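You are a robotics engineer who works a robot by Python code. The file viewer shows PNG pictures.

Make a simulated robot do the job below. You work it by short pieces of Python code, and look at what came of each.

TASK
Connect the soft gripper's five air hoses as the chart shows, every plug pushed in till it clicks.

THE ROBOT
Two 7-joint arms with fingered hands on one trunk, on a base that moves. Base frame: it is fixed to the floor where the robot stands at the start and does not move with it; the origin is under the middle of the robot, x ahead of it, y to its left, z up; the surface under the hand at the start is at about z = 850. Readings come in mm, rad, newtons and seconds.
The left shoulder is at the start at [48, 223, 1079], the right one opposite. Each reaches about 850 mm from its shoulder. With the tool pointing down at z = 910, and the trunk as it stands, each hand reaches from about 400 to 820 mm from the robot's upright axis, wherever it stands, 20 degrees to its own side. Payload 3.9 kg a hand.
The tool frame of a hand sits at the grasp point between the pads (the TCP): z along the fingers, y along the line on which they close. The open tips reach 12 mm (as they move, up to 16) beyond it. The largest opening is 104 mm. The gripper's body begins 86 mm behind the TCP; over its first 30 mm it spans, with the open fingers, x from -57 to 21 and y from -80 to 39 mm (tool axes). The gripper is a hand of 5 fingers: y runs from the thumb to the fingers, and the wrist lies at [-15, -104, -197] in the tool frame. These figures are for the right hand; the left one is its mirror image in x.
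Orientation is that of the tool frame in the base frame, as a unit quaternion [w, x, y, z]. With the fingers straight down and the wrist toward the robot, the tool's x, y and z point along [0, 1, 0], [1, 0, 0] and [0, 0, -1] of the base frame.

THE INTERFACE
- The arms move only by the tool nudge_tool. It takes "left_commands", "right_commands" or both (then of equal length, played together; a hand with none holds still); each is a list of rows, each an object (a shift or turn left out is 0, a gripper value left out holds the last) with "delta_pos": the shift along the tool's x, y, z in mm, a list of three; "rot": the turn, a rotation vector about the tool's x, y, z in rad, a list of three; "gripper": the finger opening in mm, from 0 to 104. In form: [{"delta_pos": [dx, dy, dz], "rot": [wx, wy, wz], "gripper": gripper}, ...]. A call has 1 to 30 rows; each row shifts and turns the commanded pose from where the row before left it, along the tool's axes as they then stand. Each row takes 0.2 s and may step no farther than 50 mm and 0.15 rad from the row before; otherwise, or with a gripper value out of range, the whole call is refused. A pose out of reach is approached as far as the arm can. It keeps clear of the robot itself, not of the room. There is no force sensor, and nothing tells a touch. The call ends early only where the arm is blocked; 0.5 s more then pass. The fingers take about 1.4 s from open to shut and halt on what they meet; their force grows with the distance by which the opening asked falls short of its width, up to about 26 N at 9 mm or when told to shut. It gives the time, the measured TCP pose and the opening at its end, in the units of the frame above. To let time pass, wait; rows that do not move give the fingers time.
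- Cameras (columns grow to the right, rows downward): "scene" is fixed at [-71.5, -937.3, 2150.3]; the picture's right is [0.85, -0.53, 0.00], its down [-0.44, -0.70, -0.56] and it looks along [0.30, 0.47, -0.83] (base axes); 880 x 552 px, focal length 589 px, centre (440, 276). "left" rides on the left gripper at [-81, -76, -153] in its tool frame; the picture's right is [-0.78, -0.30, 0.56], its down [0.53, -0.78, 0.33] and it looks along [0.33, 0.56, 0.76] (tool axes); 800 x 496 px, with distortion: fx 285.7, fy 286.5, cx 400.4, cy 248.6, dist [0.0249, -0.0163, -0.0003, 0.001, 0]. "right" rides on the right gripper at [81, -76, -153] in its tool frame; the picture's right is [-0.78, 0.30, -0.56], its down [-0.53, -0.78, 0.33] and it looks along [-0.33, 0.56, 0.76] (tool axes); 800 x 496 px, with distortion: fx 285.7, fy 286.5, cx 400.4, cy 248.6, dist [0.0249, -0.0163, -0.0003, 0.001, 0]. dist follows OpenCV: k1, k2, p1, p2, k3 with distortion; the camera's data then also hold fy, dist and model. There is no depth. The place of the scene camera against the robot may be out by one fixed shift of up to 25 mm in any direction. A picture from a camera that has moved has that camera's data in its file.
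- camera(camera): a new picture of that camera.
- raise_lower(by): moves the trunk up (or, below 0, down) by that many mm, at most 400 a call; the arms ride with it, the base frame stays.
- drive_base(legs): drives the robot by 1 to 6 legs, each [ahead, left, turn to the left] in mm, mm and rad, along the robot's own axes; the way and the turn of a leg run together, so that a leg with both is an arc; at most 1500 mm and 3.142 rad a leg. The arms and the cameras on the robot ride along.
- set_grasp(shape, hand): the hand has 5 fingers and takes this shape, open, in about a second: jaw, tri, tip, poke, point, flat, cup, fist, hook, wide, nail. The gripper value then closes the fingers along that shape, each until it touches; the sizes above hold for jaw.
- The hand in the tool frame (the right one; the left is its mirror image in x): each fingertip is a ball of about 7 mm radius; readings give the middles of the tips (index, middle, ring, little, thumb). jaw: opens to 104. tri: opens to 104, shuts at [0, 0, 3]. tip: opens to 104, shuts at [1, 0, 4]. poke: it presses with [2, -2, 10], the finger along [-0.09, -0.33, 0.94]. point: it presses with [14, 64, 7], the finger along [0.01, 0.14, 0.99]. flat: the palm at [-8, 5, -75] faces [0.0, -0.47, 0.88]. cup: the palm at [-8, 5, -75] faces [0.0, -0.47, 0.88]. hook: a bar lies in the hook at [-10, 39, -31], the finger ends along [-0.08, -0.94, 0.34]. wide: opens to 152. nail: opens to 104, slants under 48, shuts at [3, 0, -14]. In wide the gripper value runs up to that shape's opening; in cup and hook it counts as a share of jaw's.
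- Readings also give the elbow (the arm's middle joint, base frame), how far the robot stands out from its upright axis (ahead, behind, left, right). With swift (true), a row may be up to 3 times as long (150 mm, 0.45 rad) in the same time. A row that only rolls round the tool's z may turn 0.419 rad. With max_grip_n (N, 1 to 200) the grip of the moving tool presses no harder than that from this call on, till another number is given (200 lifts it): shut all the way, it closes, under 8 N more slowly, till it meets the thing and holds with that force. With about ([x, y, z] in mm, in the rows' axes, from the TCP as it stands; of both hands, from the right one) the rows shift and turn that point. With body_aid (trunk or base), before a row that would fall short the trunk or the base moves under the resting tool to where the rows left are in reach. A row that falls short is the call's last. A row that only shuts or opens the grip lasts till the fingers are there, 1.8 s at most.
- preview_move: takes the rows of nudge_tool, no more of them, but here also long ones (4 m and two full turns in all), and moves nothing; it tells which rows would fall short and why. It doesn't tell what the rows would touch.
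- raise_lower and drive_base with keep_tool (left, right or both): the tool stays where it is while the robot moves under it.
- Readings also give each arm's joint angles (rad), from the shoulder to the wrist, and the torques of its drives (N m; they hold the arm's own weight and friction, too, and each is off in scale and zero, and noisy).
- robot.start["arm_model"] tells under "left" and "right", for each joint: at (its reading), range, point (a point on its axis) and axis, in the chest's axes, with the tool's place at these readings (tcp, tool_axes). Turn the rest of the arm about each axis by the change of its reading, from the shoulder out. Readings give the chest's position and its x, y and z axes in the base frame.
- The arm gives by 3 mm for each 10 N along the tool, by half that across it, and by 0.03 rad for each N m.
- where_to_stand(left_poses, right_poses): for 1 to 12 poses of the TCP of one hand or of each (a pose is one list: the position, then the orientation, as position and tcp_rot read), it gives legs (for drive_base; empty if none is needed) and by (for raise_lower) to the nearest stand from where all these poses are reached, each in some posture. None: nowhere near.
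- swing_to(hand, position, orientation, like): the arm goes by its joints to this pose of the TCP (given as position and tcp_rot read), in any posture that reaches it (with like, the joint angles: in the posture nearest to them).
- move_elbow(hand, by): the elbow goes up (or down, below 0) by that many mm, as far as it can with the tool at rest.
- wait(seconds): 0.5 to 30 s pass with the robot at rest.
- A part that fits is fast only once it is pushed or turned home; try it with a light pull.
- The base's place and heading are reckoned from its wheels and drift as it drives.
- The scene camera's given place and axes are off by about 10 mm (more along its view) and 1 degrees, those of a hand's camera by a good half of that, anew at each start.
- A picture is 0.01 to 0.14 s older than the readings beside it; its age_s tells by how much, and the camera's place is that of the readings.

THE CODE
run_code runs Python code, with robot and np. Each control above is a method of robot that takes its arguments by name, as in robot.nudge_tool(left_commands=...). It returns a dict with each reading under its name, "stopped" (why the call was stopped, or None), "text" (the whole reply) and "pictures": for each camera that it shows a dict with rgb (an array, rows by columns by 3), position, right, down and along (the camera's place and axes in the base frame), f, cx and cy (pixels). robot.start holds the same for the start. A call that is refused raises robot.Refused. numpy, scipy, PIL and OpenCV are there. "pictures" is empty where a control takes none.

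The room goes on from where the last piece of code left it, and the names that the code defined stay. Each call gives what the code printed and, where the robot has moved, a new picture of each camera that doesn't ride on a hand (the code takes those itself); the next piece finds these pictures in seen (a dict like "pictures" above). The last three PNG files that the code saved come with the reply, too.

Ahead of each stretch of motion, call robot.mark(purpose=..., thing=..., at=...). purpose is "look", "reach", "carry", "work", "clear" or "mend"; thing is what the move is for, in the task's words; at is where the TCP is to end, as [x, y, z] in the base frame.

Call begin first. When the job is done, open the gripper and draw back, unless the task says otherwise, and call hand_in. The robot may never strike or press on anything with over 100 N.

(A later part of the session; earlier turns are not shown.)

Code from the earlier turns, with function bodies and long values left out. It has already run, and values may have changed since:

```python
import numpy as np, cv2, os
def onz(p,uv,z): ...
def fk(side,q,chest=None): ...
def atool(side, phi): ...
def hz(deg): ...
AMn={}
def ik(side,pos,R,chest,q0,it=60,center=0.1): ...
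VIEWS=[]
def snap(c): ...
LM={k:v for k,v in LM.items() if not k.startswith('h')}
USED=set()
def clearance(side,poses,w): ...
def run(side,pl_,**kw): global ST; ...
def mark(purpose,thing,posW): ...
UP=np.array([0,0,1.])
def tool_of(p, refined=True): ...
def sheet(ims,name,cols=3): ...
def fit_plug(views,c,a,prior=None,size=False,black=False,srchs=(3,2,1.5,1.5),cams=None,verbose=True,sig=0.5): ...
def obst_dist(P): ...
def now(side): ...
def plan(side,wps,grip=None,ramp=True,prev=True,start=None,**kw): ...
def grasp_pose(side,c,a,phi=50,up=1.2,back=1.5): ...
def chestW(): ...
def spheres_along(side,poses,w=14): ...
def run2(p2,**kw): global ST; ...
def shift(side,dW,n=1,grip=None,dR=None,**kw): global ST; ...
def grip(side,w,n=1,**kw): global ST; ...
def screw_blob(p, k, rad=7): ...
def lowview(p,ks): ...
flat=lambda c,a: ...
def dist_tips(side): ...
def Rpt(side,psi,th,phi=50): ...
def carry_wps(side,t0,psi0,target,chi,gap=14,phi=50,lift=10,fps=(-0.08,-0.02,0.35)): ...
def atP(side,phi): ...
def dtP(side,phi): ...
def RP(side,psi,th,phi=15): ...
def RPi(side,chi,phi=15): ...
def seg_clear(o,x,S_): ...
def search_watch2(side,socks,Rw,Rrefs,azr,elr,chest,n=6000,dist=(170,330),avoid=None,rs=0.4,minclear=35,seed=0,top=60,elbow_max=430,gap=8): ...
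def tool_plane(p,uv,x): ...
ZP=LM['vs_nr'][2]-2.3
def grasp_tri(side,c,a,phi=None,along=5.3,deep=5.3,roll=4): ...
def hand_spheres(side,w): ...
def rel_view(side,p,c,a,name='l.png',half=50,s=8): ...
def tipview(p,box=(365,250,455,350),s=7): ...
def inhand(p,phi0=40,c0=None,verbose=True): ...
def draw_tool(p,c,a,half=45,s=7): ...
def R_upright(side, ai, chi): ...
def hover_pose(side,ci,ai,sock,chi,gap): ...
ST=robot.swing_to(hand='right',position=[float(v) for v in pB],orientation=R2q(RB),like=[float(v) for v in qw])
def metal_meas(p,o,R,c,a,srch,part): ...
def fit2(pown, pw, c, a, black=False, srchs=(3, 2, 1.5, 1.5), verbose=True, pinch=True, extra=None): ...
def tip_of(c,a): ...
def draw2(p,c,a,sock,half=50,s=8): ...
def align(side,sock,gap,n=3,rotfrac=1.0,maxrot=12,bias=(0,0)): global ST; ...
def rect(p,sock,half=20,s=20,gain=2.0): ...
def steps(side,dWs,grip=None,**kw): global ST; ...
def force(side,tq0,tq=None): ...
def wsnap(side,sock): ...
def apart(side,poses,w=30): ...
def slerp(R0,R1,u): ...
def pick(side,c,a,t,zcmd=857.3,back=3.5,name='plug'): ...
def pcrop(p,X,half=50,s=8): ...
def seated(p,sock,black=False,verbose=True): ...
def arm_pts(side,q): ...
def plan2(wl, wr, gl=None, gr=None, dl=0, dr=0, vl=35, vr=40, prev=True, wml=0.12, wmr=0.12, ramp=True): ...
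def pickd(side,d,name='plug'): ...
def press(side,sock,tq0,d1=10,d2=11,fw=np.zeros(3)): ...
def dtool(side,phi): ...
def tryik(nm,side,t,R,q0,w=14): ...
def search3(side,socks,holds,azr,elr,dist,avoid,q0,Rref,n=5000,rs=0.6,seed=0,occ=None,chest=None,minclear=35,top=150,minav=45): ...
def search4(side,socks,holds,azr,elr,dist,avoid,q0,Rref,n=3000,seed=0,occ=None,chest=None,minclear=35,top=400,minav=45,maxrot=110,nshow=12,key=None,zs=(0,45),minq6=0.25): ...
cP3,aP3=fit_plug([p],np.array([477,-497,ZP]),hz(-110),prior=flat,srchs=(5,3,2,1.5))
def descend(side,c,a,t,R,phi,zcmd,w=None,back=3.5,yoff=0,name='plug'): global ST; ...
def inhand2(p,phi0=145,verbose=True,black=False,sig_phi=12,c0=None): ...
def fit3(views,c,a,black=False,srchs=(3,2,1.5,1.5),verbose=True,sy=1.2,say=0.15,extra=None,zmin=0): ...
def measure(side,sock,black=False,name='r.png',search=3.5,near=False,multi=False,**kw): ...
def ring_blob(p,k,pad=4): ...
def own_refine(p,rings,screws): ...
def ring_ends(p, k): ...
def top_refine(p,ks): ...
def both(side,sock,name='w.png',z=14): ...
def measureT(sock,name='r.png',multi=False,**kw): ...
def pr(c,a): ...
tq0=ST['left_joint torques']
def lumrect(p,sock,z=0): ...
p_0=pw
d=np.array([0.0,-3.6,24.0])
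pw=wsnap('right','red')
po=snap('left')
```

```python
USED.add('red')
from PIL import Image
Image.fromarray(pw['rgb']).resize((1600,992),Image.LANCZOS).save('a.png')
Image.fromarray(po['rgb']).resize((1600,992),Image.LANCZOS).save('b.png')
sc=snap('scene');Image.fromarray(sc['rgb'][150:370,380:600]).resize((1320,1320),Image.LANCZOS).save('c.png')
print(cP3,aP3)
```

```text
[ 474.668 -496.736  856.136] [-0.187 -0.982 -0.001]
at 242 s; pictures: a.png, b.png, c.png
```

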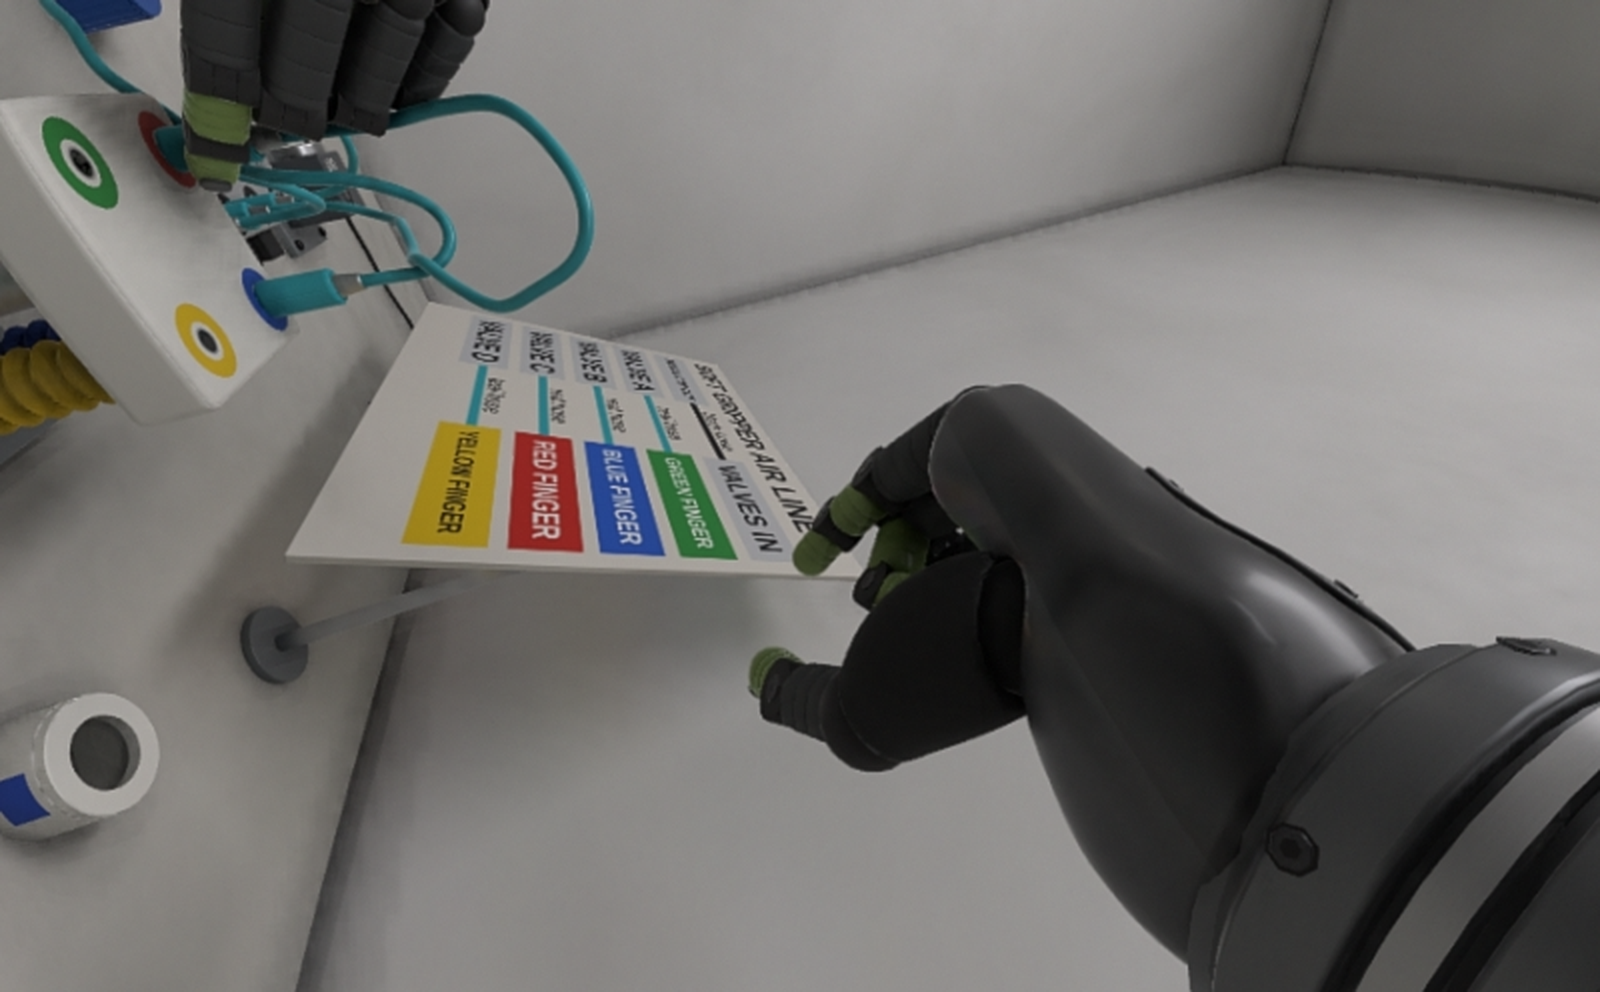

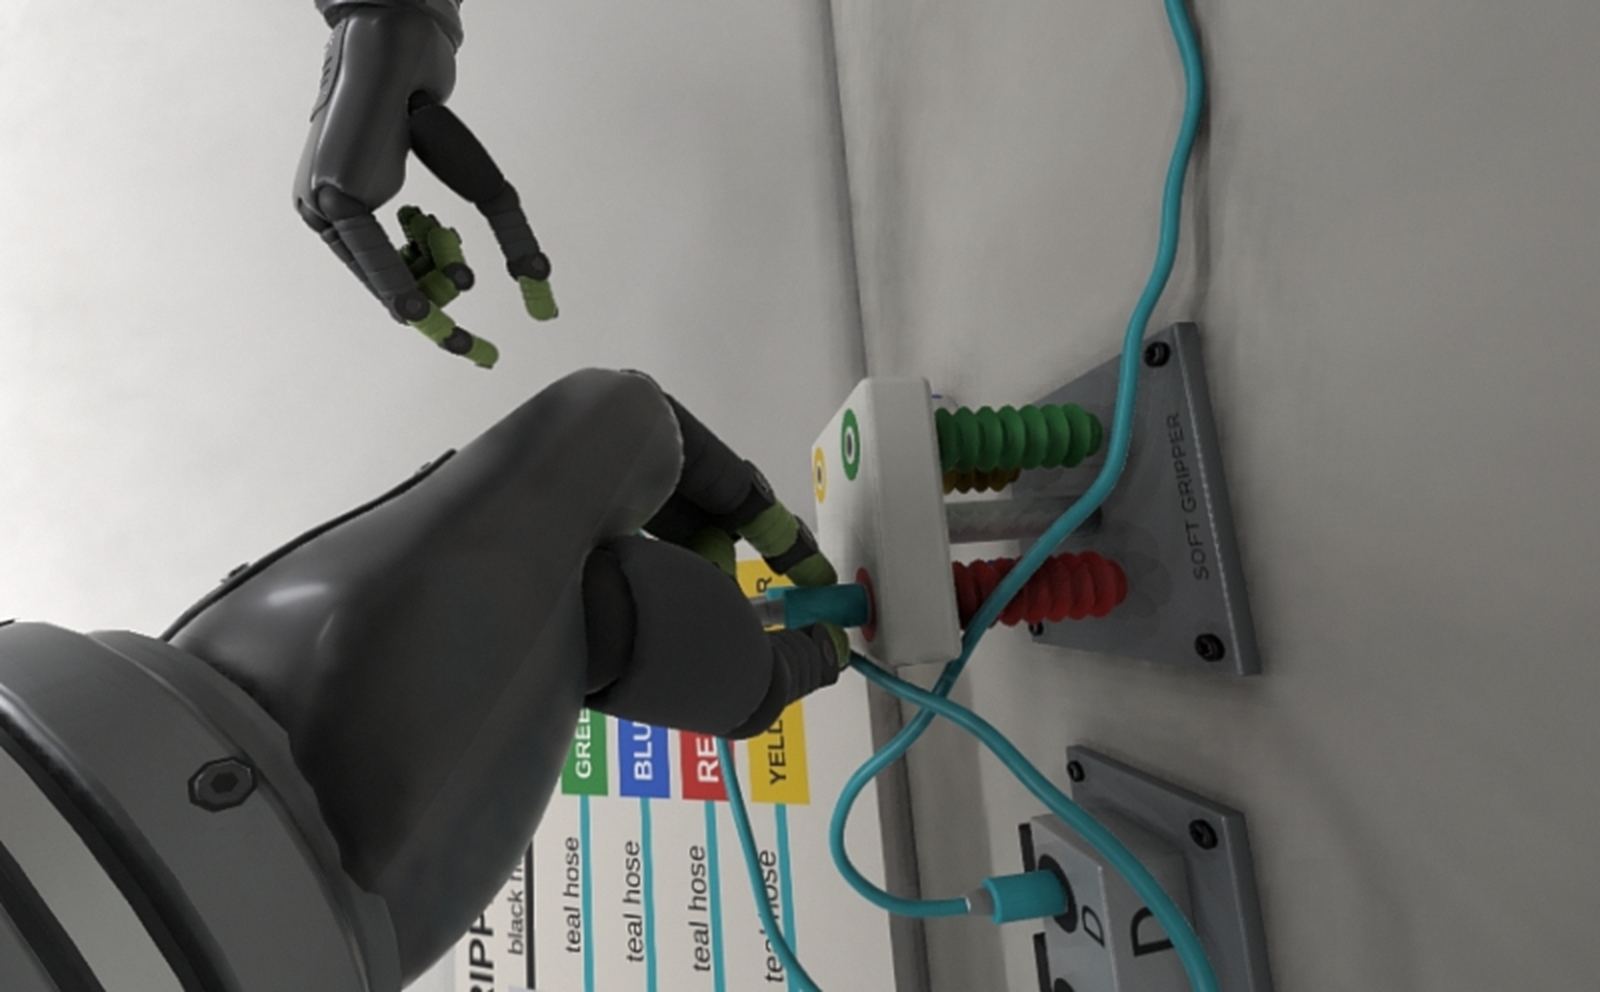

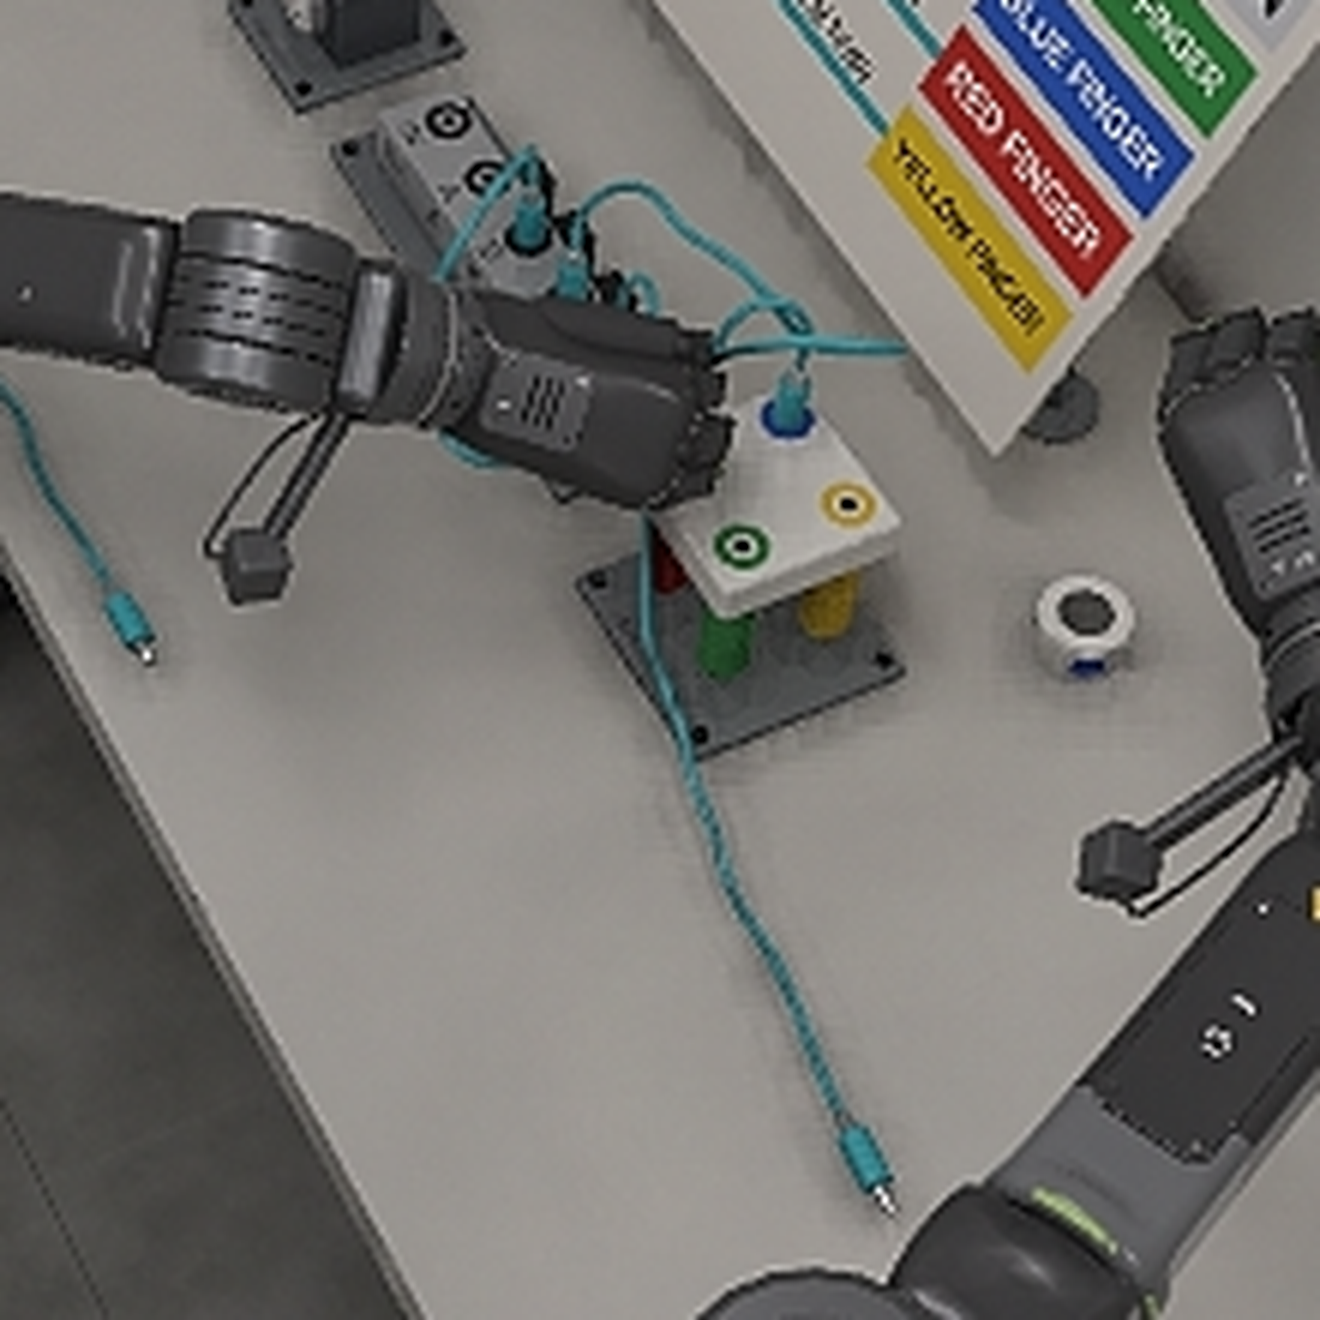

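```python
def armgap(poses,w=26):
    tcp,Rt,pts,axs=fk('right',ST['right_joint angles'],chestW())
    segs=[(pts[1],pts[3],65),(pts[3],pts[5],55)]
    out=[]
    B,rb=spheres_along('right',[now('right')],30)
    for i,ps in enumerate(poses):
        A,ra=spheres_along('left',[ps],w);dd=[(np.linalg.norm(A[:,None]-B[None],axis=2)-ra[:,None]-rb[None]).min()]
        for p0,p1,r in segs:
            u=np.clip((A-p0)@(p1-p0)/((p1-p0)@(p1-p0)),0,1);dd.append((np.linalg.norm(A-p0-u[:,None]*(p1-p0),axis=1)-ra-r).min())
        out.append(min(dd))
    return round(min(out)),int(np.argmin(out))
t,R=now('left');t=t+np.array([0,0,0])
pg,Rg=grasp_pose('left',cP3,aP3,phi=145,up=0,back=4)
print(pg,Rg.round(2))
h=hz(22)
wps=[(t-h*45+UP*12,R),(t-h*75+np.array([0,-70,15]),slerp(R,Rg,0.3)),(np.array([480,-430,950]),slerp(R,Rg,0.85)),(pg+UP*22,Rg)]
pl_=plan('left',wps,grip=26,ramp=False,vmax=40)
print(armgap(pl_[1]),armgap([(pg,Rg)]))
for psi,th,p in [(-155,10,(478,-480,900)),(-178,35,(490,-440,960)),(-182,62,(520,-380,1010)),(-173,88,(570,-310,1020)),(-165,97,(605,-280,1010))]:
    print(psi,th,armgap([(np.array(p),Rpt('left',psi,th,145))]),clearance('left',[(np.array(p),Rpt('left',psi,th,145))],14))
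```

```text
[ 476.317 -490.76   859.249] [[ 0.15  0.98 -0.11]
 [ 0.8  -0.19 -0.56]
 [-0.57  0.   -0.82]]
left 17 rows; clearance {'table': (21.4, 16, 1), 'stand': (9.4, 0, 1)}
every row is in reach
(81, 13) (108, 0)
-155 10 (53, 0) {'table': (39.9, 0, 1)}
-178 35 (27, 0) {}
-182 62 (76, 0) {}
-173 88 (103, 0) {}
-165 97 (111, 0) {}
at 242 s; pictures: scene
```

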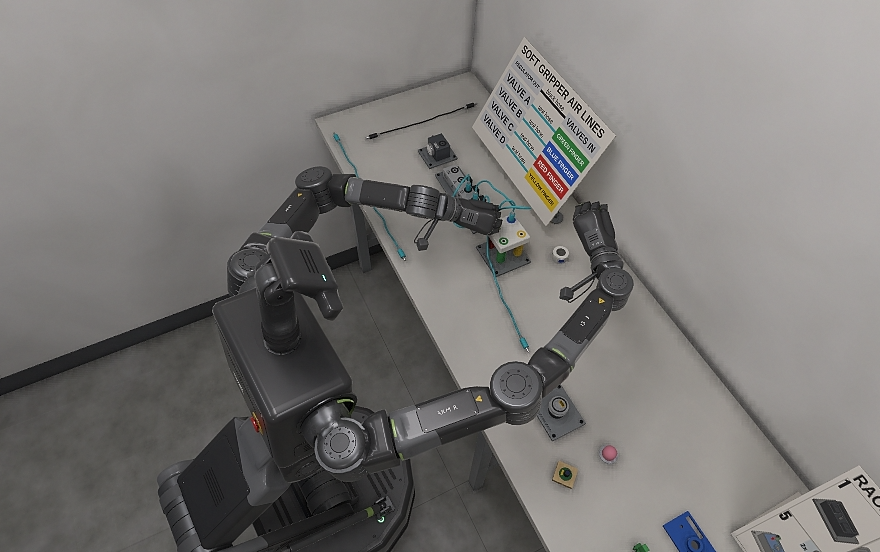

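```python
mark('clear','plug in the red port',t-h*45+UP*12)
steps('left',[[0,0.8,-4.5],[0,0.7,-3],[0,0,0]],grip=[0,12,25])
t,R=now('left')
wps=[(t-h*45+UP*10,R),(t-h*75+np.array([0,-70,15]),slerp(R,Rg,0.3)),(np.array([478,-430,950]),slerp(R,Rg,0.85)),(pg+UP*22,Rg)]
pl_=plan('left',wps,grip=26,ramp=False,vmax=40)
mark('reach','free plug of the D hose',pg+UP*22)
run('left',pl_)
po=snap('left');t,R=tool_of(po)
flat=lambda c,a:[(c[2]-ZP)/0.3,a[2]/0.02]
c,a=fit_plug([po],cP3,aP3,prior=flat,srchs=(5,3,2,1.5))
sheet([draw2(po,c,a,c)],'r.png')
```

```text
left t 243.4 posW [ 565.1 -220.2  977.5] w 26.9 tips [0.4, 20.2, 3.8] [0.4, -20.3, 2.9] q [ 1.42  0.74 -1.12  1.82  0.78 -0.91 -0.27] elbow [219.4, 70.0, 1016.4] stopped None
  asked [ 0.   1.5 -7.5] moved [0.43 1.17 0.68] turn [ -4. -14.  -3.] tq [14.99, 0.75, 6.77, 0.6, -0.58, 1.03, 0.02]
left 17 rows; clearance {'table': (21.4, 16, 1), 'stand': (9.1, 0, 1)}
every row is in reach
left t 247.5 posW [ 475.7 -490.6  881.5] w 27.3 tips [0.4, 20.2, 3.8] [0.1, -20.5, 3.1] q [ 1.13  0.1  -0.92  1.55  0.71 -1.2   1.09] elbow [252.4, -117.4, 911.4] stopped None
  err [-0.6  0.2  0.3] [-4.  2. -1.]
plug [ 474.38 -496.6   855.88] [-0.195 -0.981 -0.005] az -101.2 n [40] rms 1.1 sd [0.19 0.16 0.44 0.33 0.34]
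at 248 s; pictures: scene, r.png
```

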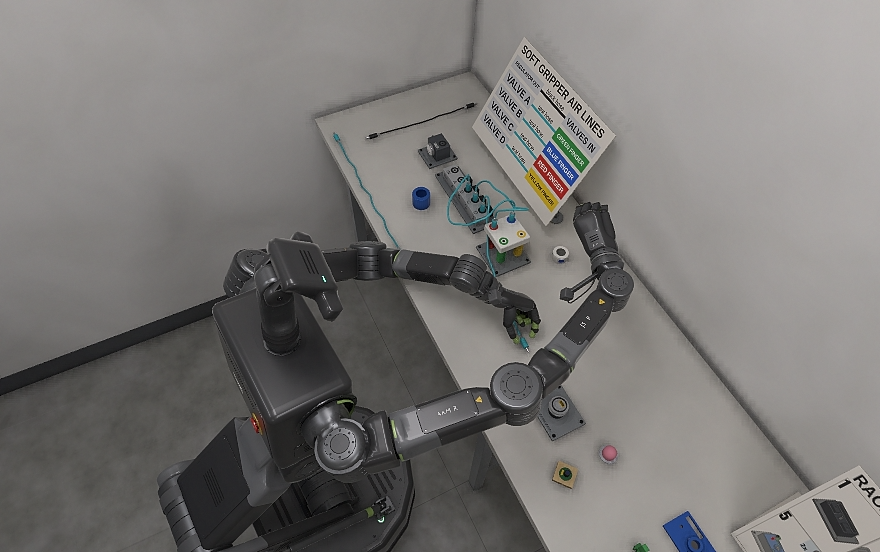

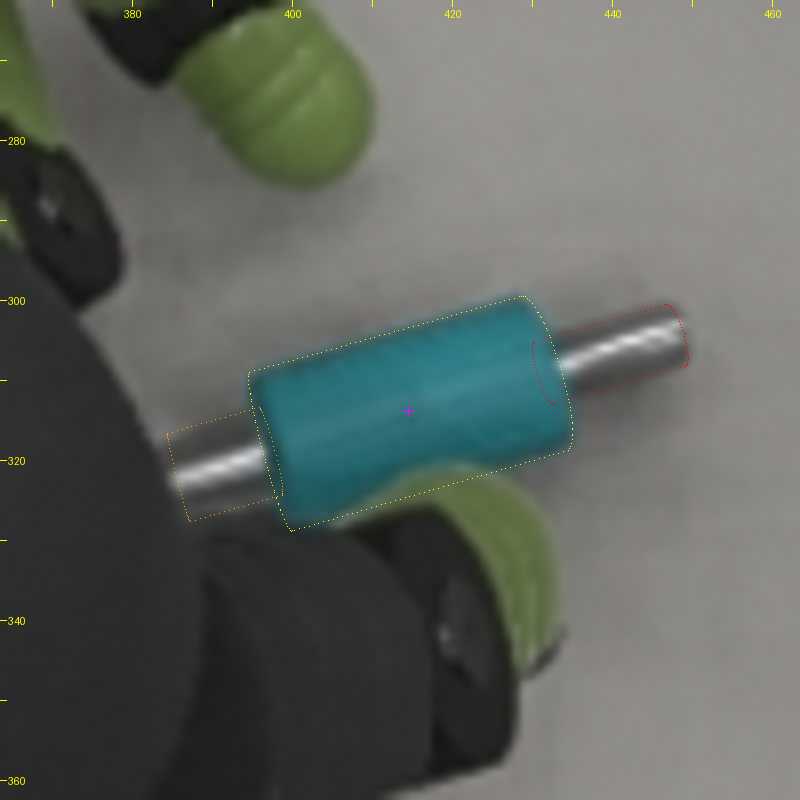

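```python
def armtab(side,q=None):
    tcp,Rt,pts,axs=fk(side,ST[side+'_joint angles'] if q is None else q,chestW())
    P=np.r_[np.linspace(pts[1],pts[3],10),np.linspace(pts[3],pts[5],15)];D=obst_dist(P)
    return {k:round(float(v.min())) for k,v in D.items() if v.min()<130}
print(armtab('left'))
descend('left',c,a,t,R,145,856.8,w=22,back=4,yoff=-0.3,name='free plug of the D hose')
grip('left',0,n=6,max_grip_n=5);print('D',dist_tips('left'),armtab('left'))
if dist_tips('left')>21.5:
    mark('carry','plug of the D hose to the yellow port',LM['yellow']+UP*45)
    steps('left',[UP*4,UP*8,UP*9,UP*9]);print('D',dist_tips('left'))
po=snap('left');t,R=tool_of(po)
sheet([pcrop(po,t)],'r.png')
```

```text
{'table': 91}
down [ -0.5  -0.5 -22.4]
left t 249.0 posW [ 475.5 -490.3  861.7] w 23.6 tips [0.1, 17.7, 3.9] [-0.5, -19.1, 2.3] q [ 1.1   0.12 -0.95  1.54  0.7  -1.15  1.09] elbow [248.2, -109.9, 905.4] stopped None
(array([0.2, 0.8, 5.3]), 5.1)
left t 250.8 posW [ 475.7 -490.6  861.2] w 9.8 tips [-1.4, 10.1, 3.6] [-2.4, -14.0, 3.9] q [ 1.1   0.12 -0.95  1.54  0.7  -1.14  1.09] elbow [249.4, -112.5, 904.9] stopped None
D 24.1 {'table': 88}
left t 252.0 posW [ 475.  -492.4  889.7] w 8.0 tips [-1.1, 11.5, 3.5] [-0.9, -13.2, 3.6] q [ 1.15  0.1  -0.93  1.54  0.74 -1.21  1.09] elbow [257.2, -115.7, 916.7] stopped None
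  asked [ 0.  0. 30.] moved [ 1.56 -0.87 27.22] turn [ 4.  6. -7.] tq [16.48, -2.98, 5.34, 3.7, -0.24, 1.01, -0.05]
D 24.7
at 252 s; pictures: scene, r.png
```

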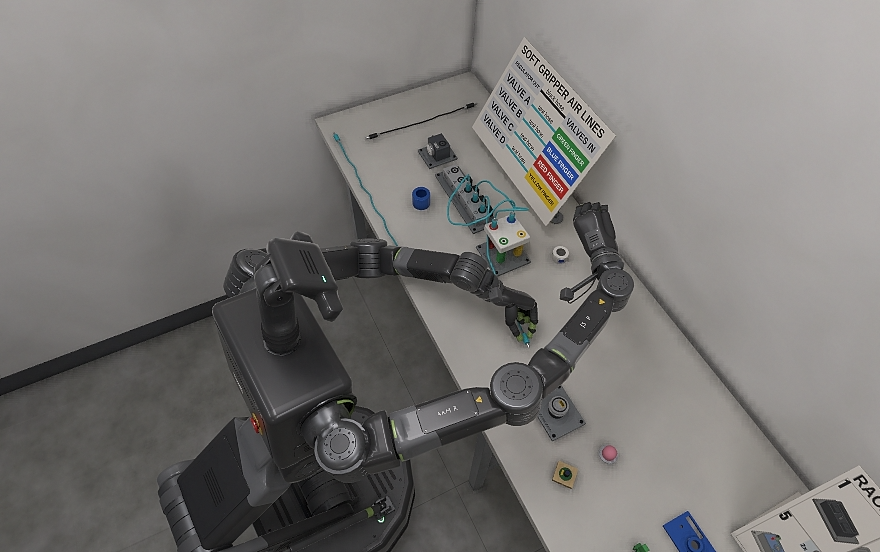

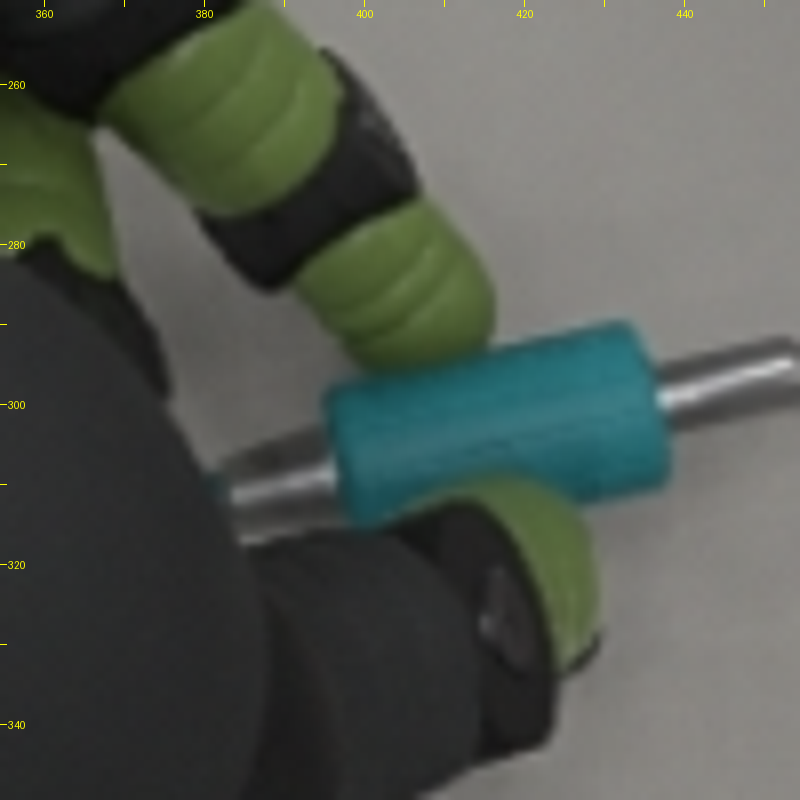

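```python
def pluggap(side,poses,w=14,H=75):
    out={}
    A,ra=spheres_along(side,poses,w)
    for k in USED:
        P=LM[k];d=[]
        for r,h in((7,25),(3.5,H)):
            z=np.clip(A[:,2],P[2],P[2]+h);d.append((np.linalg.norm(A-np.c_[np.tile(P[:2],(len(A),1)),z],axis=1)-ra-r).min())
        if min(d)<40: out[k]=tuple(round(float(x)) for x in d)
    return out
ci=np.array([-3,-2.3,6.5]);ai=atool('left',145);print(ai)
ai=np.array([-0.88,-0.03,0.47]);ai/=np.linalg.norm(ai)
for chi in(10,20,30,40,50,60):
    ps=hover_pose('left',ci,ai,'yellow',chi,-12)
    print(chi,pluggap('left',[ps]),clearance('left',[ps],14),armgap([ps]),ik('left',*ps,chestW(),ST['left_joint angles']) if False else '')
```

```text
[-0.819  0.     0.574]
10 {'blue': (26, 29), 'red': (12, 13)} {'stand': (9.0, 0, 1)} (131, 0) 
20 {'blue': (28, 32), 'red': (21, 22)} {'stand': (9.0, 0, 1)} (127, 0) 
30 {'blue': (30, 33), 'red': (30, 32)} {'stand': (9.0, 0, 1)} (120, 0) 
40 {'blue': (32, 35), 'red': (40, 42)} {'stand': (9.0, 0, 1)} (113, 0) 
50 {'blue': (33, 37)} {'stand': (9.0, 0, 1)} (107, 0) 
60 {'blue': (35, 39)} {'stand': (9.0, 0, 1)} (91, 0)
at 252 s; pictures: none, as the robot has not moved
```

```python
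w1=[(np.array([483,-462,920]),Rpt('left',-150,10,145)),(np.array([492,-405,972]),Rpt('left',-172,35,145))]
pl1=plan('left',w1,vmax=30);print(armgap(pl1[1]))
ph,Rh=hover_pose('left',np.array([-3,-2.3,7.]),atool('left',150),'yellow',27,16)
w2=[(np.array([525,-355,1010]),Rpt('left',-174,62,145)),(np.array([575,-308,1018]),Rpt('left',-162,86,145)),(ph,Rh)]
pl2=plan('left',w2,vmax=30,start=pl1[1][-1],prev=False);print(armgap(pl2[1]),clearance('left',pl2[1],14),pluggap('left',pl2[1]),ph,len(pl2[0]))
print(robot.preview_move(left_commands=pl1[0]+pl2[0])['text'][:600])
```

```text
left 14 rows; clearance {'table': (28.4, 0, 1)}
every row is in reach
(48, 10)
(60, 0) {'stand': (37.7, 11, 1)} {'blue': (34, 33), 'red': (42, 30)} [ 607.806 -282.162 1006.722] 12
every row is in reach
left fingertips at the last pose, as now bent (base frame): [[615.0, -295.0, 1006.0], [568.0, -303.0, 1042.0], [569.0, -300.0, 1060.0], [569.0, -299.0, 1073.0], [603.0, -274.0, 1006.0]]
at 252 s; pictures: scene
```

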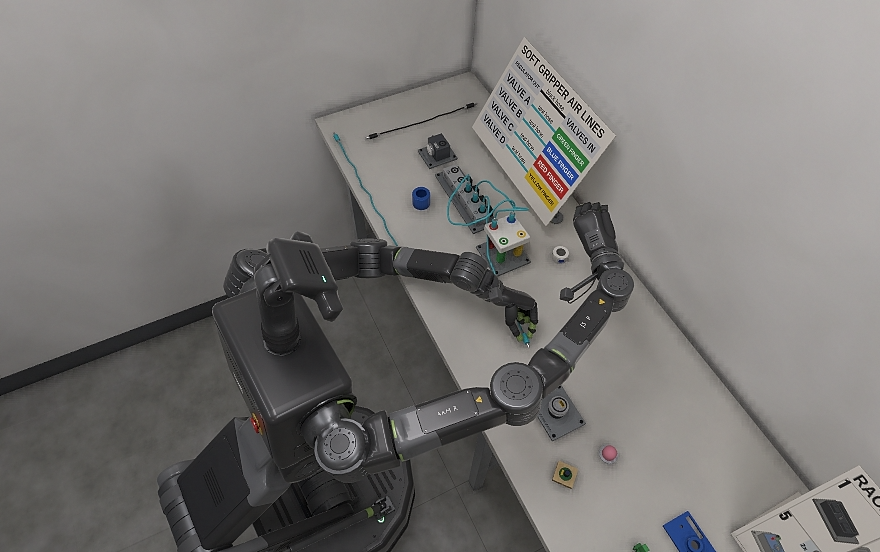

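```python
run('left',pl1,max_grip_n=5);print('D',dist_tips('left'))
if dist_tips('left')>20.5:
    pl2=plan('left',w2,vmax=30,prev=False);run('left',pl2,max_grip_n=8);print('D',dist_tips('left'))
po=snap('left');pw=wsnap('right','yellow');t,R=tool_of(po)
Image.fromarray(pw['rgb'][:300,:400]).resize((1200,900),Image.LANCZOS).save('a.png')
sheet([pcrop(pw,t-UP*8),pcrop(po,t-UP*8)],'r.png')
```

```text
left t 255.4 posW [ 491.7 -401.6  972.7] w 0.1 tips [-0.7, 3.5, 4.2] [0.1, -6.6, 3.4] q [ 1.52  0.1  -0.87  1.13  1.41 -1.53 -0.52] elbow [294.8, -116.4, 1033.4] stopped None
  err [-0.3  3.4  0.7] [4. 0. 4.]
D 10.2
  view 187 n 1 res [0.2] e [ 1.8 -1.   1.7] [ 0.   -1.97 -0.84]
at 255 s; pictures: scene, a.png, r.png
```

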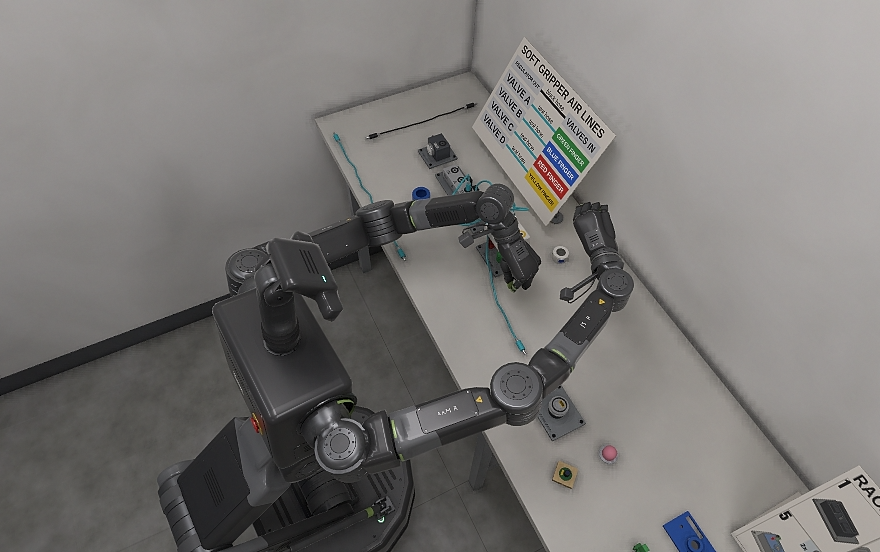

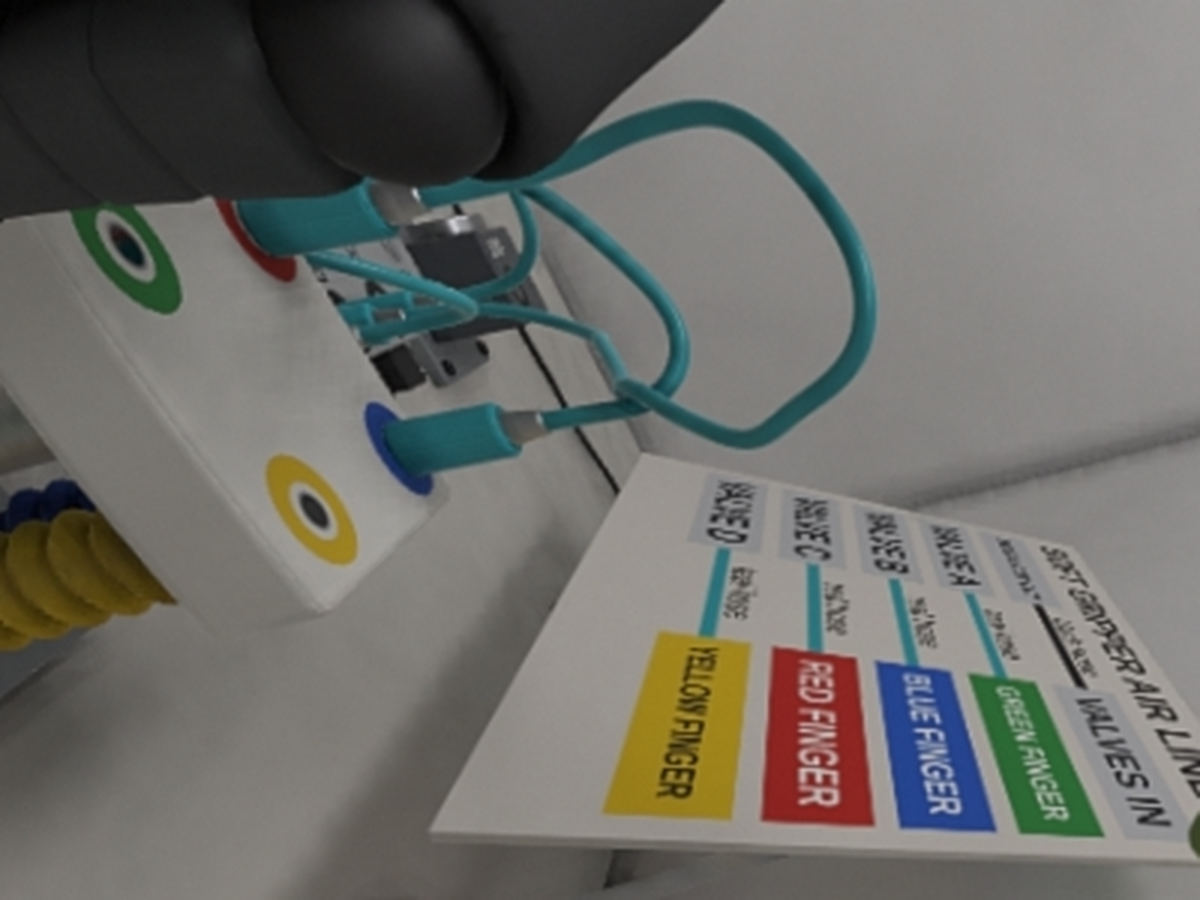

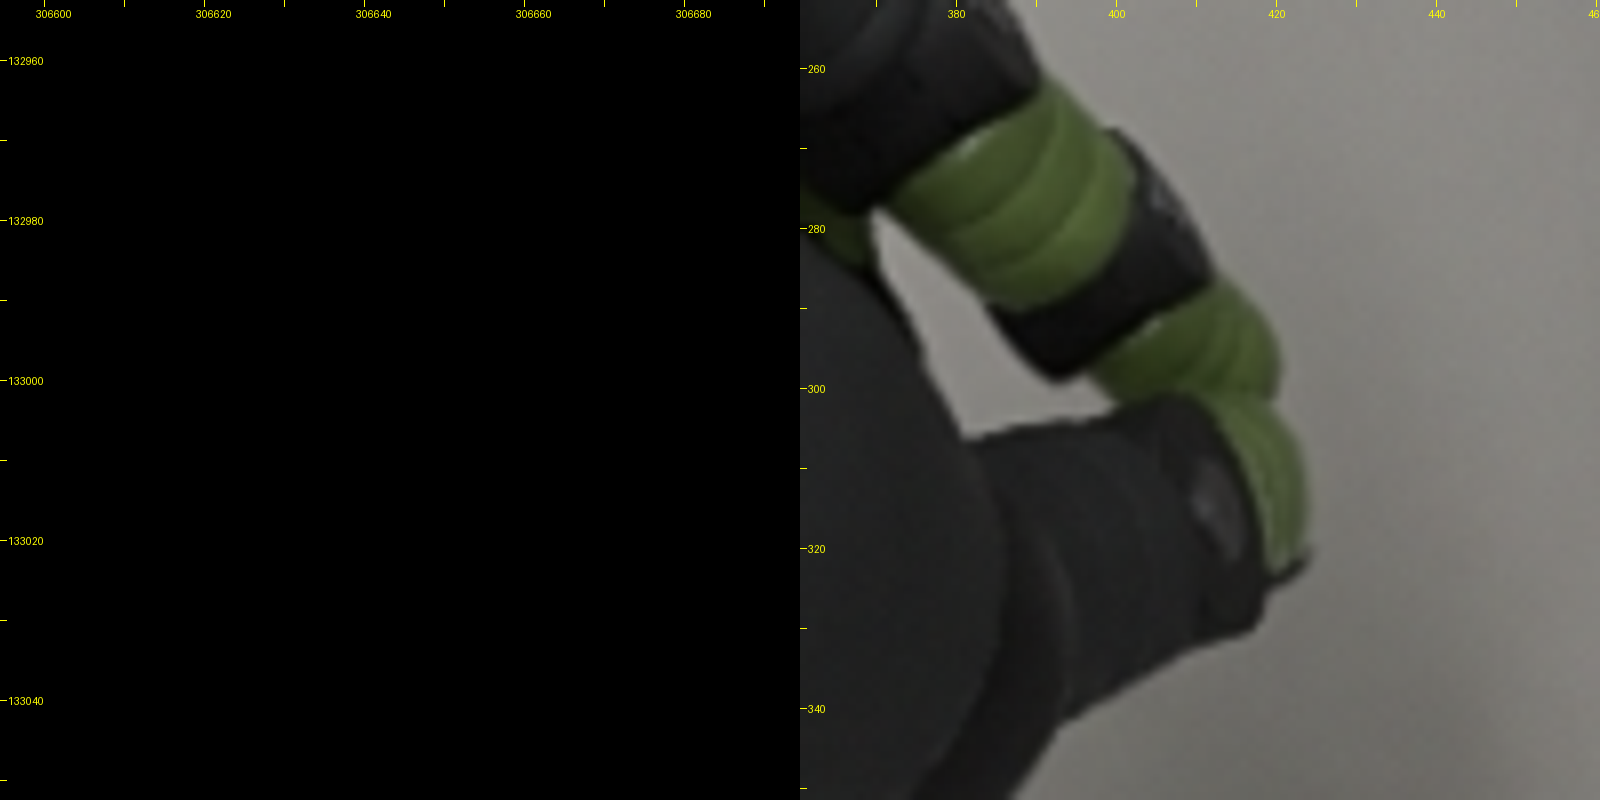

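```python
Image.fromarray(po['rgb']).resize((1600,992),Image.LANCZOS).save('a.png')
sc=snap('scene');Image.fromarray(sc['rgb'][220:380,440:600]).resize((1120,1120),Image.LANCZOS).save('c.png')
print(AMn['left']['lo'],AMn['left']['hi'])
```

```text
[-1.152 -0.401 -2.566  0.035 -2.862 -2.007 -3.002] [2.967 2.566 2.566 2.513 2.862 2.007 3.002]
at 255 s; pictures: a.png, c.png
```

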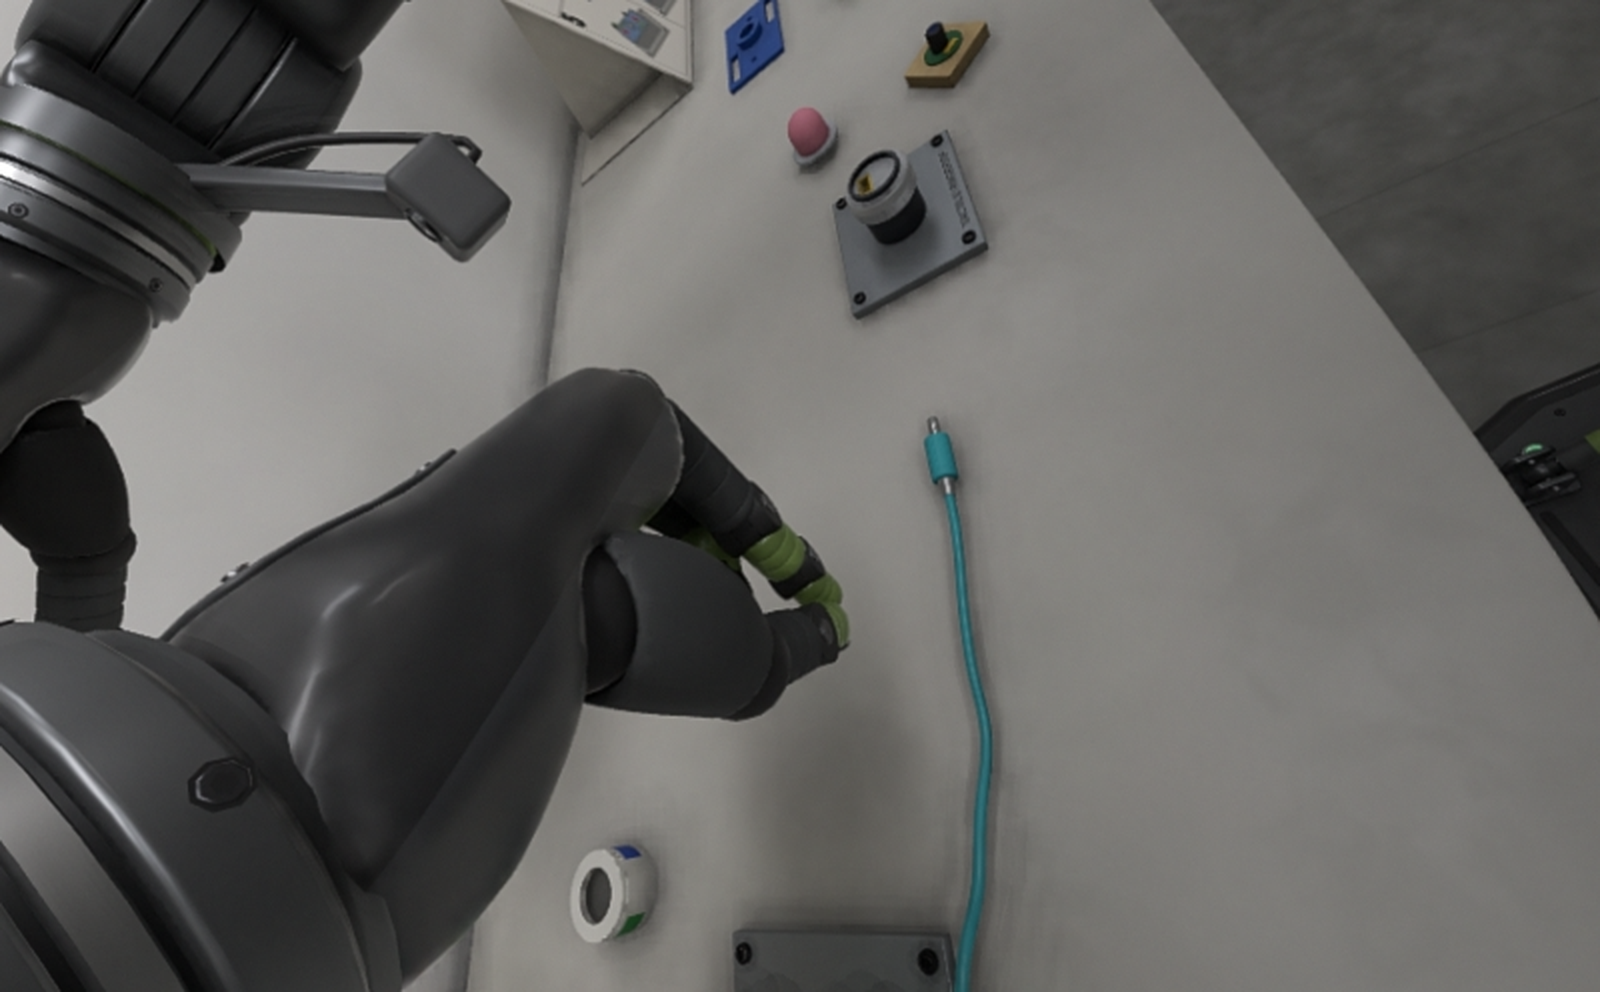

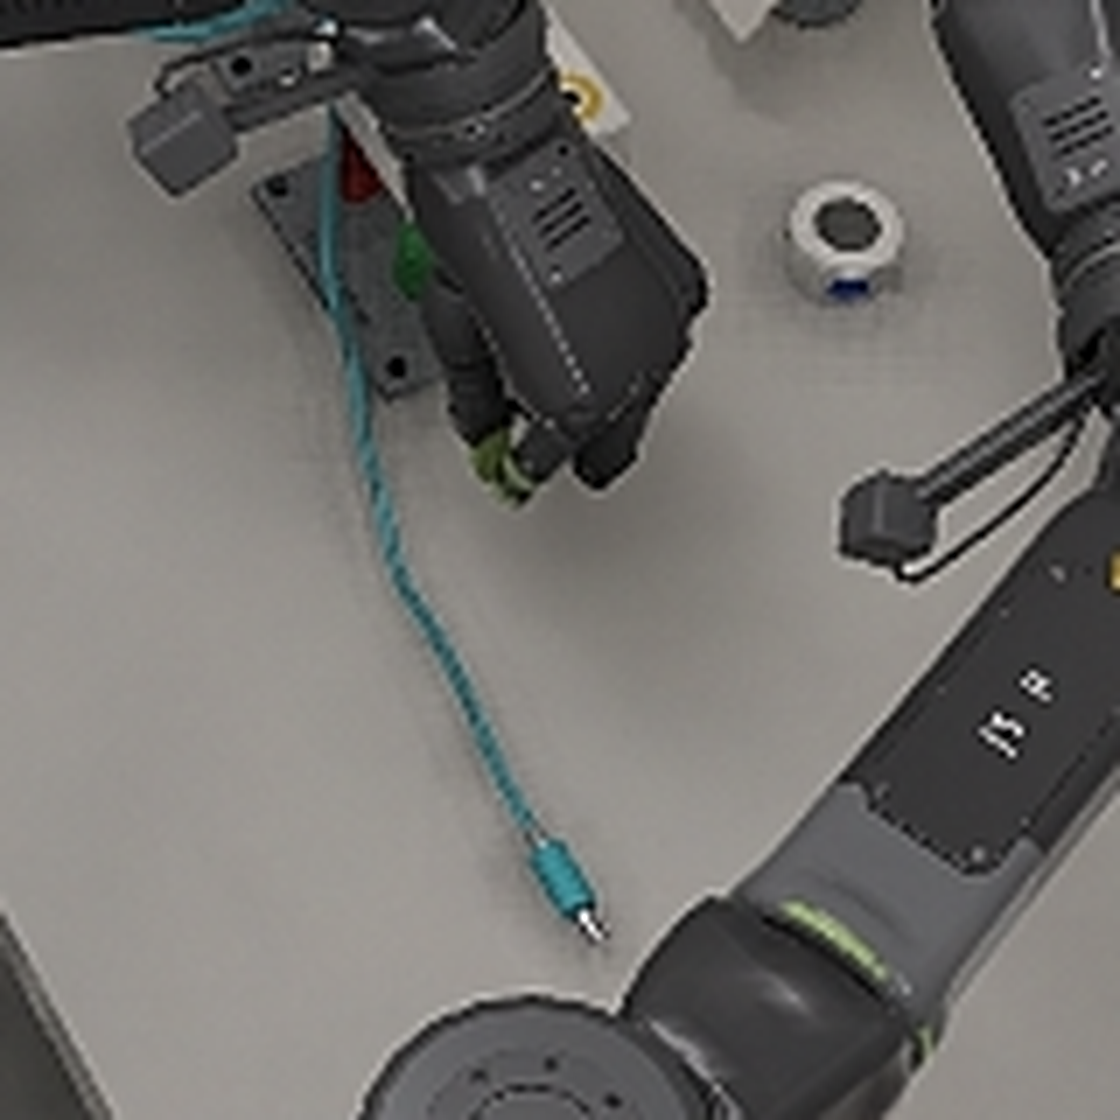

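```python
c0=onz(po,(470,228),ZP);a0=onz(po,(467,213),ZP)-c0;a0/=np.linalg.norm(a0)
cP3,aP3=fit_plug([po],c0,a0,prior=flat)
for q in VIEWS[100:]:
    if q['cam']=='left' and 'state' in q:
        T=np.array(q['state']['left_fingertips']);D=np.linalg.norm(T[0]-T[4]);t_,R_=tool_of(q)
        if D<26 and (q['id']<118 or 143<q['id']<158 or q['id']>182): print(q['id'],q['state']['t'],t_.round(0),T[0],T[4],round(D,1),q['state']['left_gripper_width'],np.round(q['state']['left_joint angles'],2))
```

```text
plug [ 462.12 -499.31  856.13] [-0.125 -0.992 -0.003] az -97.2 n [16] rms 0.45 sd [0.52 0.48 0.3  1.19 0.56] 
105 166.2 [ 394. -343.  861.] [-1.3 10.   4.9] [ -1.8 -12.8   4.6] 22.8 2.3 [ 1.66  0.65 -1.7   1.62  2.19 -0.76 -0.07]
106 167.4 [ 393. -343.  886.] [-1.3 10.7  4.8] [ -1.5 -11.6   4.1] 22.3 1.9 [ 1.7   0.66 -1.68  1.64  2.19 -0.8  -0.02]
107 170.1 [ 420. -317.  961.] [-1.3 10.7  4.8] [ -1.5 -11.6   4.1] 22.3 2.0 [ 1.86  0.55 -1.55  1.51  2.12 -1.18 -0.67]
110 173.2 [ 519. -257. 1031.] [-0.8  9.7  4.8] [ -1.5 -11.6   4.1] 21.3 3.2 [ 1.96  0.79 -1.62  1.9   1.13 -0.74 -0.38]
112 175.1 [ 603. -226. 1010.] [-0.8  9.7  4.8] [ -0.5 -11.5   2.9] 21.3 4.1 [ 1.85  0.7  -1.64  1.67  0.87 -0.68 -0.3 ]
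114 176.5 [ 611. -231.  996.] [-0.8  9.7  4.8] [ -0.5 -11.5   2.9] 21.3 4.1 [ 1.7   0.7  -1.56  1.73  0.45 -0.7  -0.09]
116 177.2 [ 609. -232.  991.] [-0.8  9.7  4.8] [ -0.5 -11.5   2.9] 21.3 4.1 [ 1.68  0.7  -1.55  1.73  0.44 -0.7  -0.09]
148 210.8 [ 392. -393.  887.] [-1.1 11.   5. ] [ -0.2 -12.6   3.4] 23.7 6.4 [ 1.4   0.58 -1.29  1.76  1.56 -0.9   0.57]
149 216.5 [ 547. -223. 1015.] [-1.6  9.8  5.7] [ -1.5 -13.8   4.5] 23.6 3.8 [ 1.5   0.78 -1.17  1.94  0.73 -0.94 -0.44]
152 218.7 [ 559. -226.  996.] [-1.6  9.8  5.7] [  0.8 -12.9   3.4] 22.9 3.3 [ 1.5   0.7  -1.15  1.83  0.78 -1.04 -0.32]
154 220.8 [ 560. -225.  994.] [-1.6  9.8  5.7] [  0.8 -12.9   3.4] 22.9 3.3 [ 1.45  0.73 -1.11  1.84  0.79 -0.95 -0.27]
157 225.1 [ 558. -227.  986.] [-1.6  9.8  5.7] [  2.7 -11.3   2.8] 21.7 3.8 [ 1.43  0.73 -1.11  1.84  0.77 -0.94 -0.26]
185 252.0 [ 477. -492.  888.] [-1.1 11.5  3.5] [ -0.9 -13.2   3.6] 24.7 8.0 [ 1.15  0.1  -0.93  1.54  0.74 -1.21  1.09]
186 255.4 [ 491. -405.  973.] [-0.7  3.5  4.2] [ 0.1 -6.6  3.4] 10.2 0.1 [ 1.52  0.1  -0.87  1.13  1.41 -1.53 -0.52]
at 255 s; pictures: none, as the robot has not moved
```

```python
pg,Rg=grasp_pose('left',cP3,aP3,phi=145,up=0,back=4)
t,R=now('left')
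wps=[(np.array([475,-460,930]),slerp(R,Rg,0.6)),(pg+UP*22,Rg)]
pl_=plan('left',wps,grip=26,vmax=35,wmax=0.135);print(armgap(pl_[1]))
mark('mend','free plug of the D hose',pg+UP*22)
run('left',pl_)
po=snap('left');t,R=tool_of(po)
c,a=fit_plug([po],cP3,aP3,prior=flat,srchs=(5,3,2,1.5))
sheet([draw2(po,c,a,c)],'r.png');print(armtab('left'))
```

```text
left 13 rows; clearance {'table': (21.4, 12, 1)}
every row is in reach
(53, 2)
left t 258.5 posW [ 463.  -490.2  881. ] w 23.6 tips [-0.1, 19.1, 4.0] [0.1, -21.0, 3.1] q [ 1.09  0.1  -0.92  1.63  0.62 -1.26  1.2 ] elbow [247.0, -120.5, 901.4] stopped None
  err [-0.4  3.  -0.2] [-5.  2.  2.]
plug [ 463.09 -498.22  855.94] [-0.119 -0.993 -0.002] az -96.8 n [40] rms 0.8 sd [0.17 0.15 0.39 0.33 0.32] 
{'table': 90}
at 258 s; pictures: scene, r.png
```

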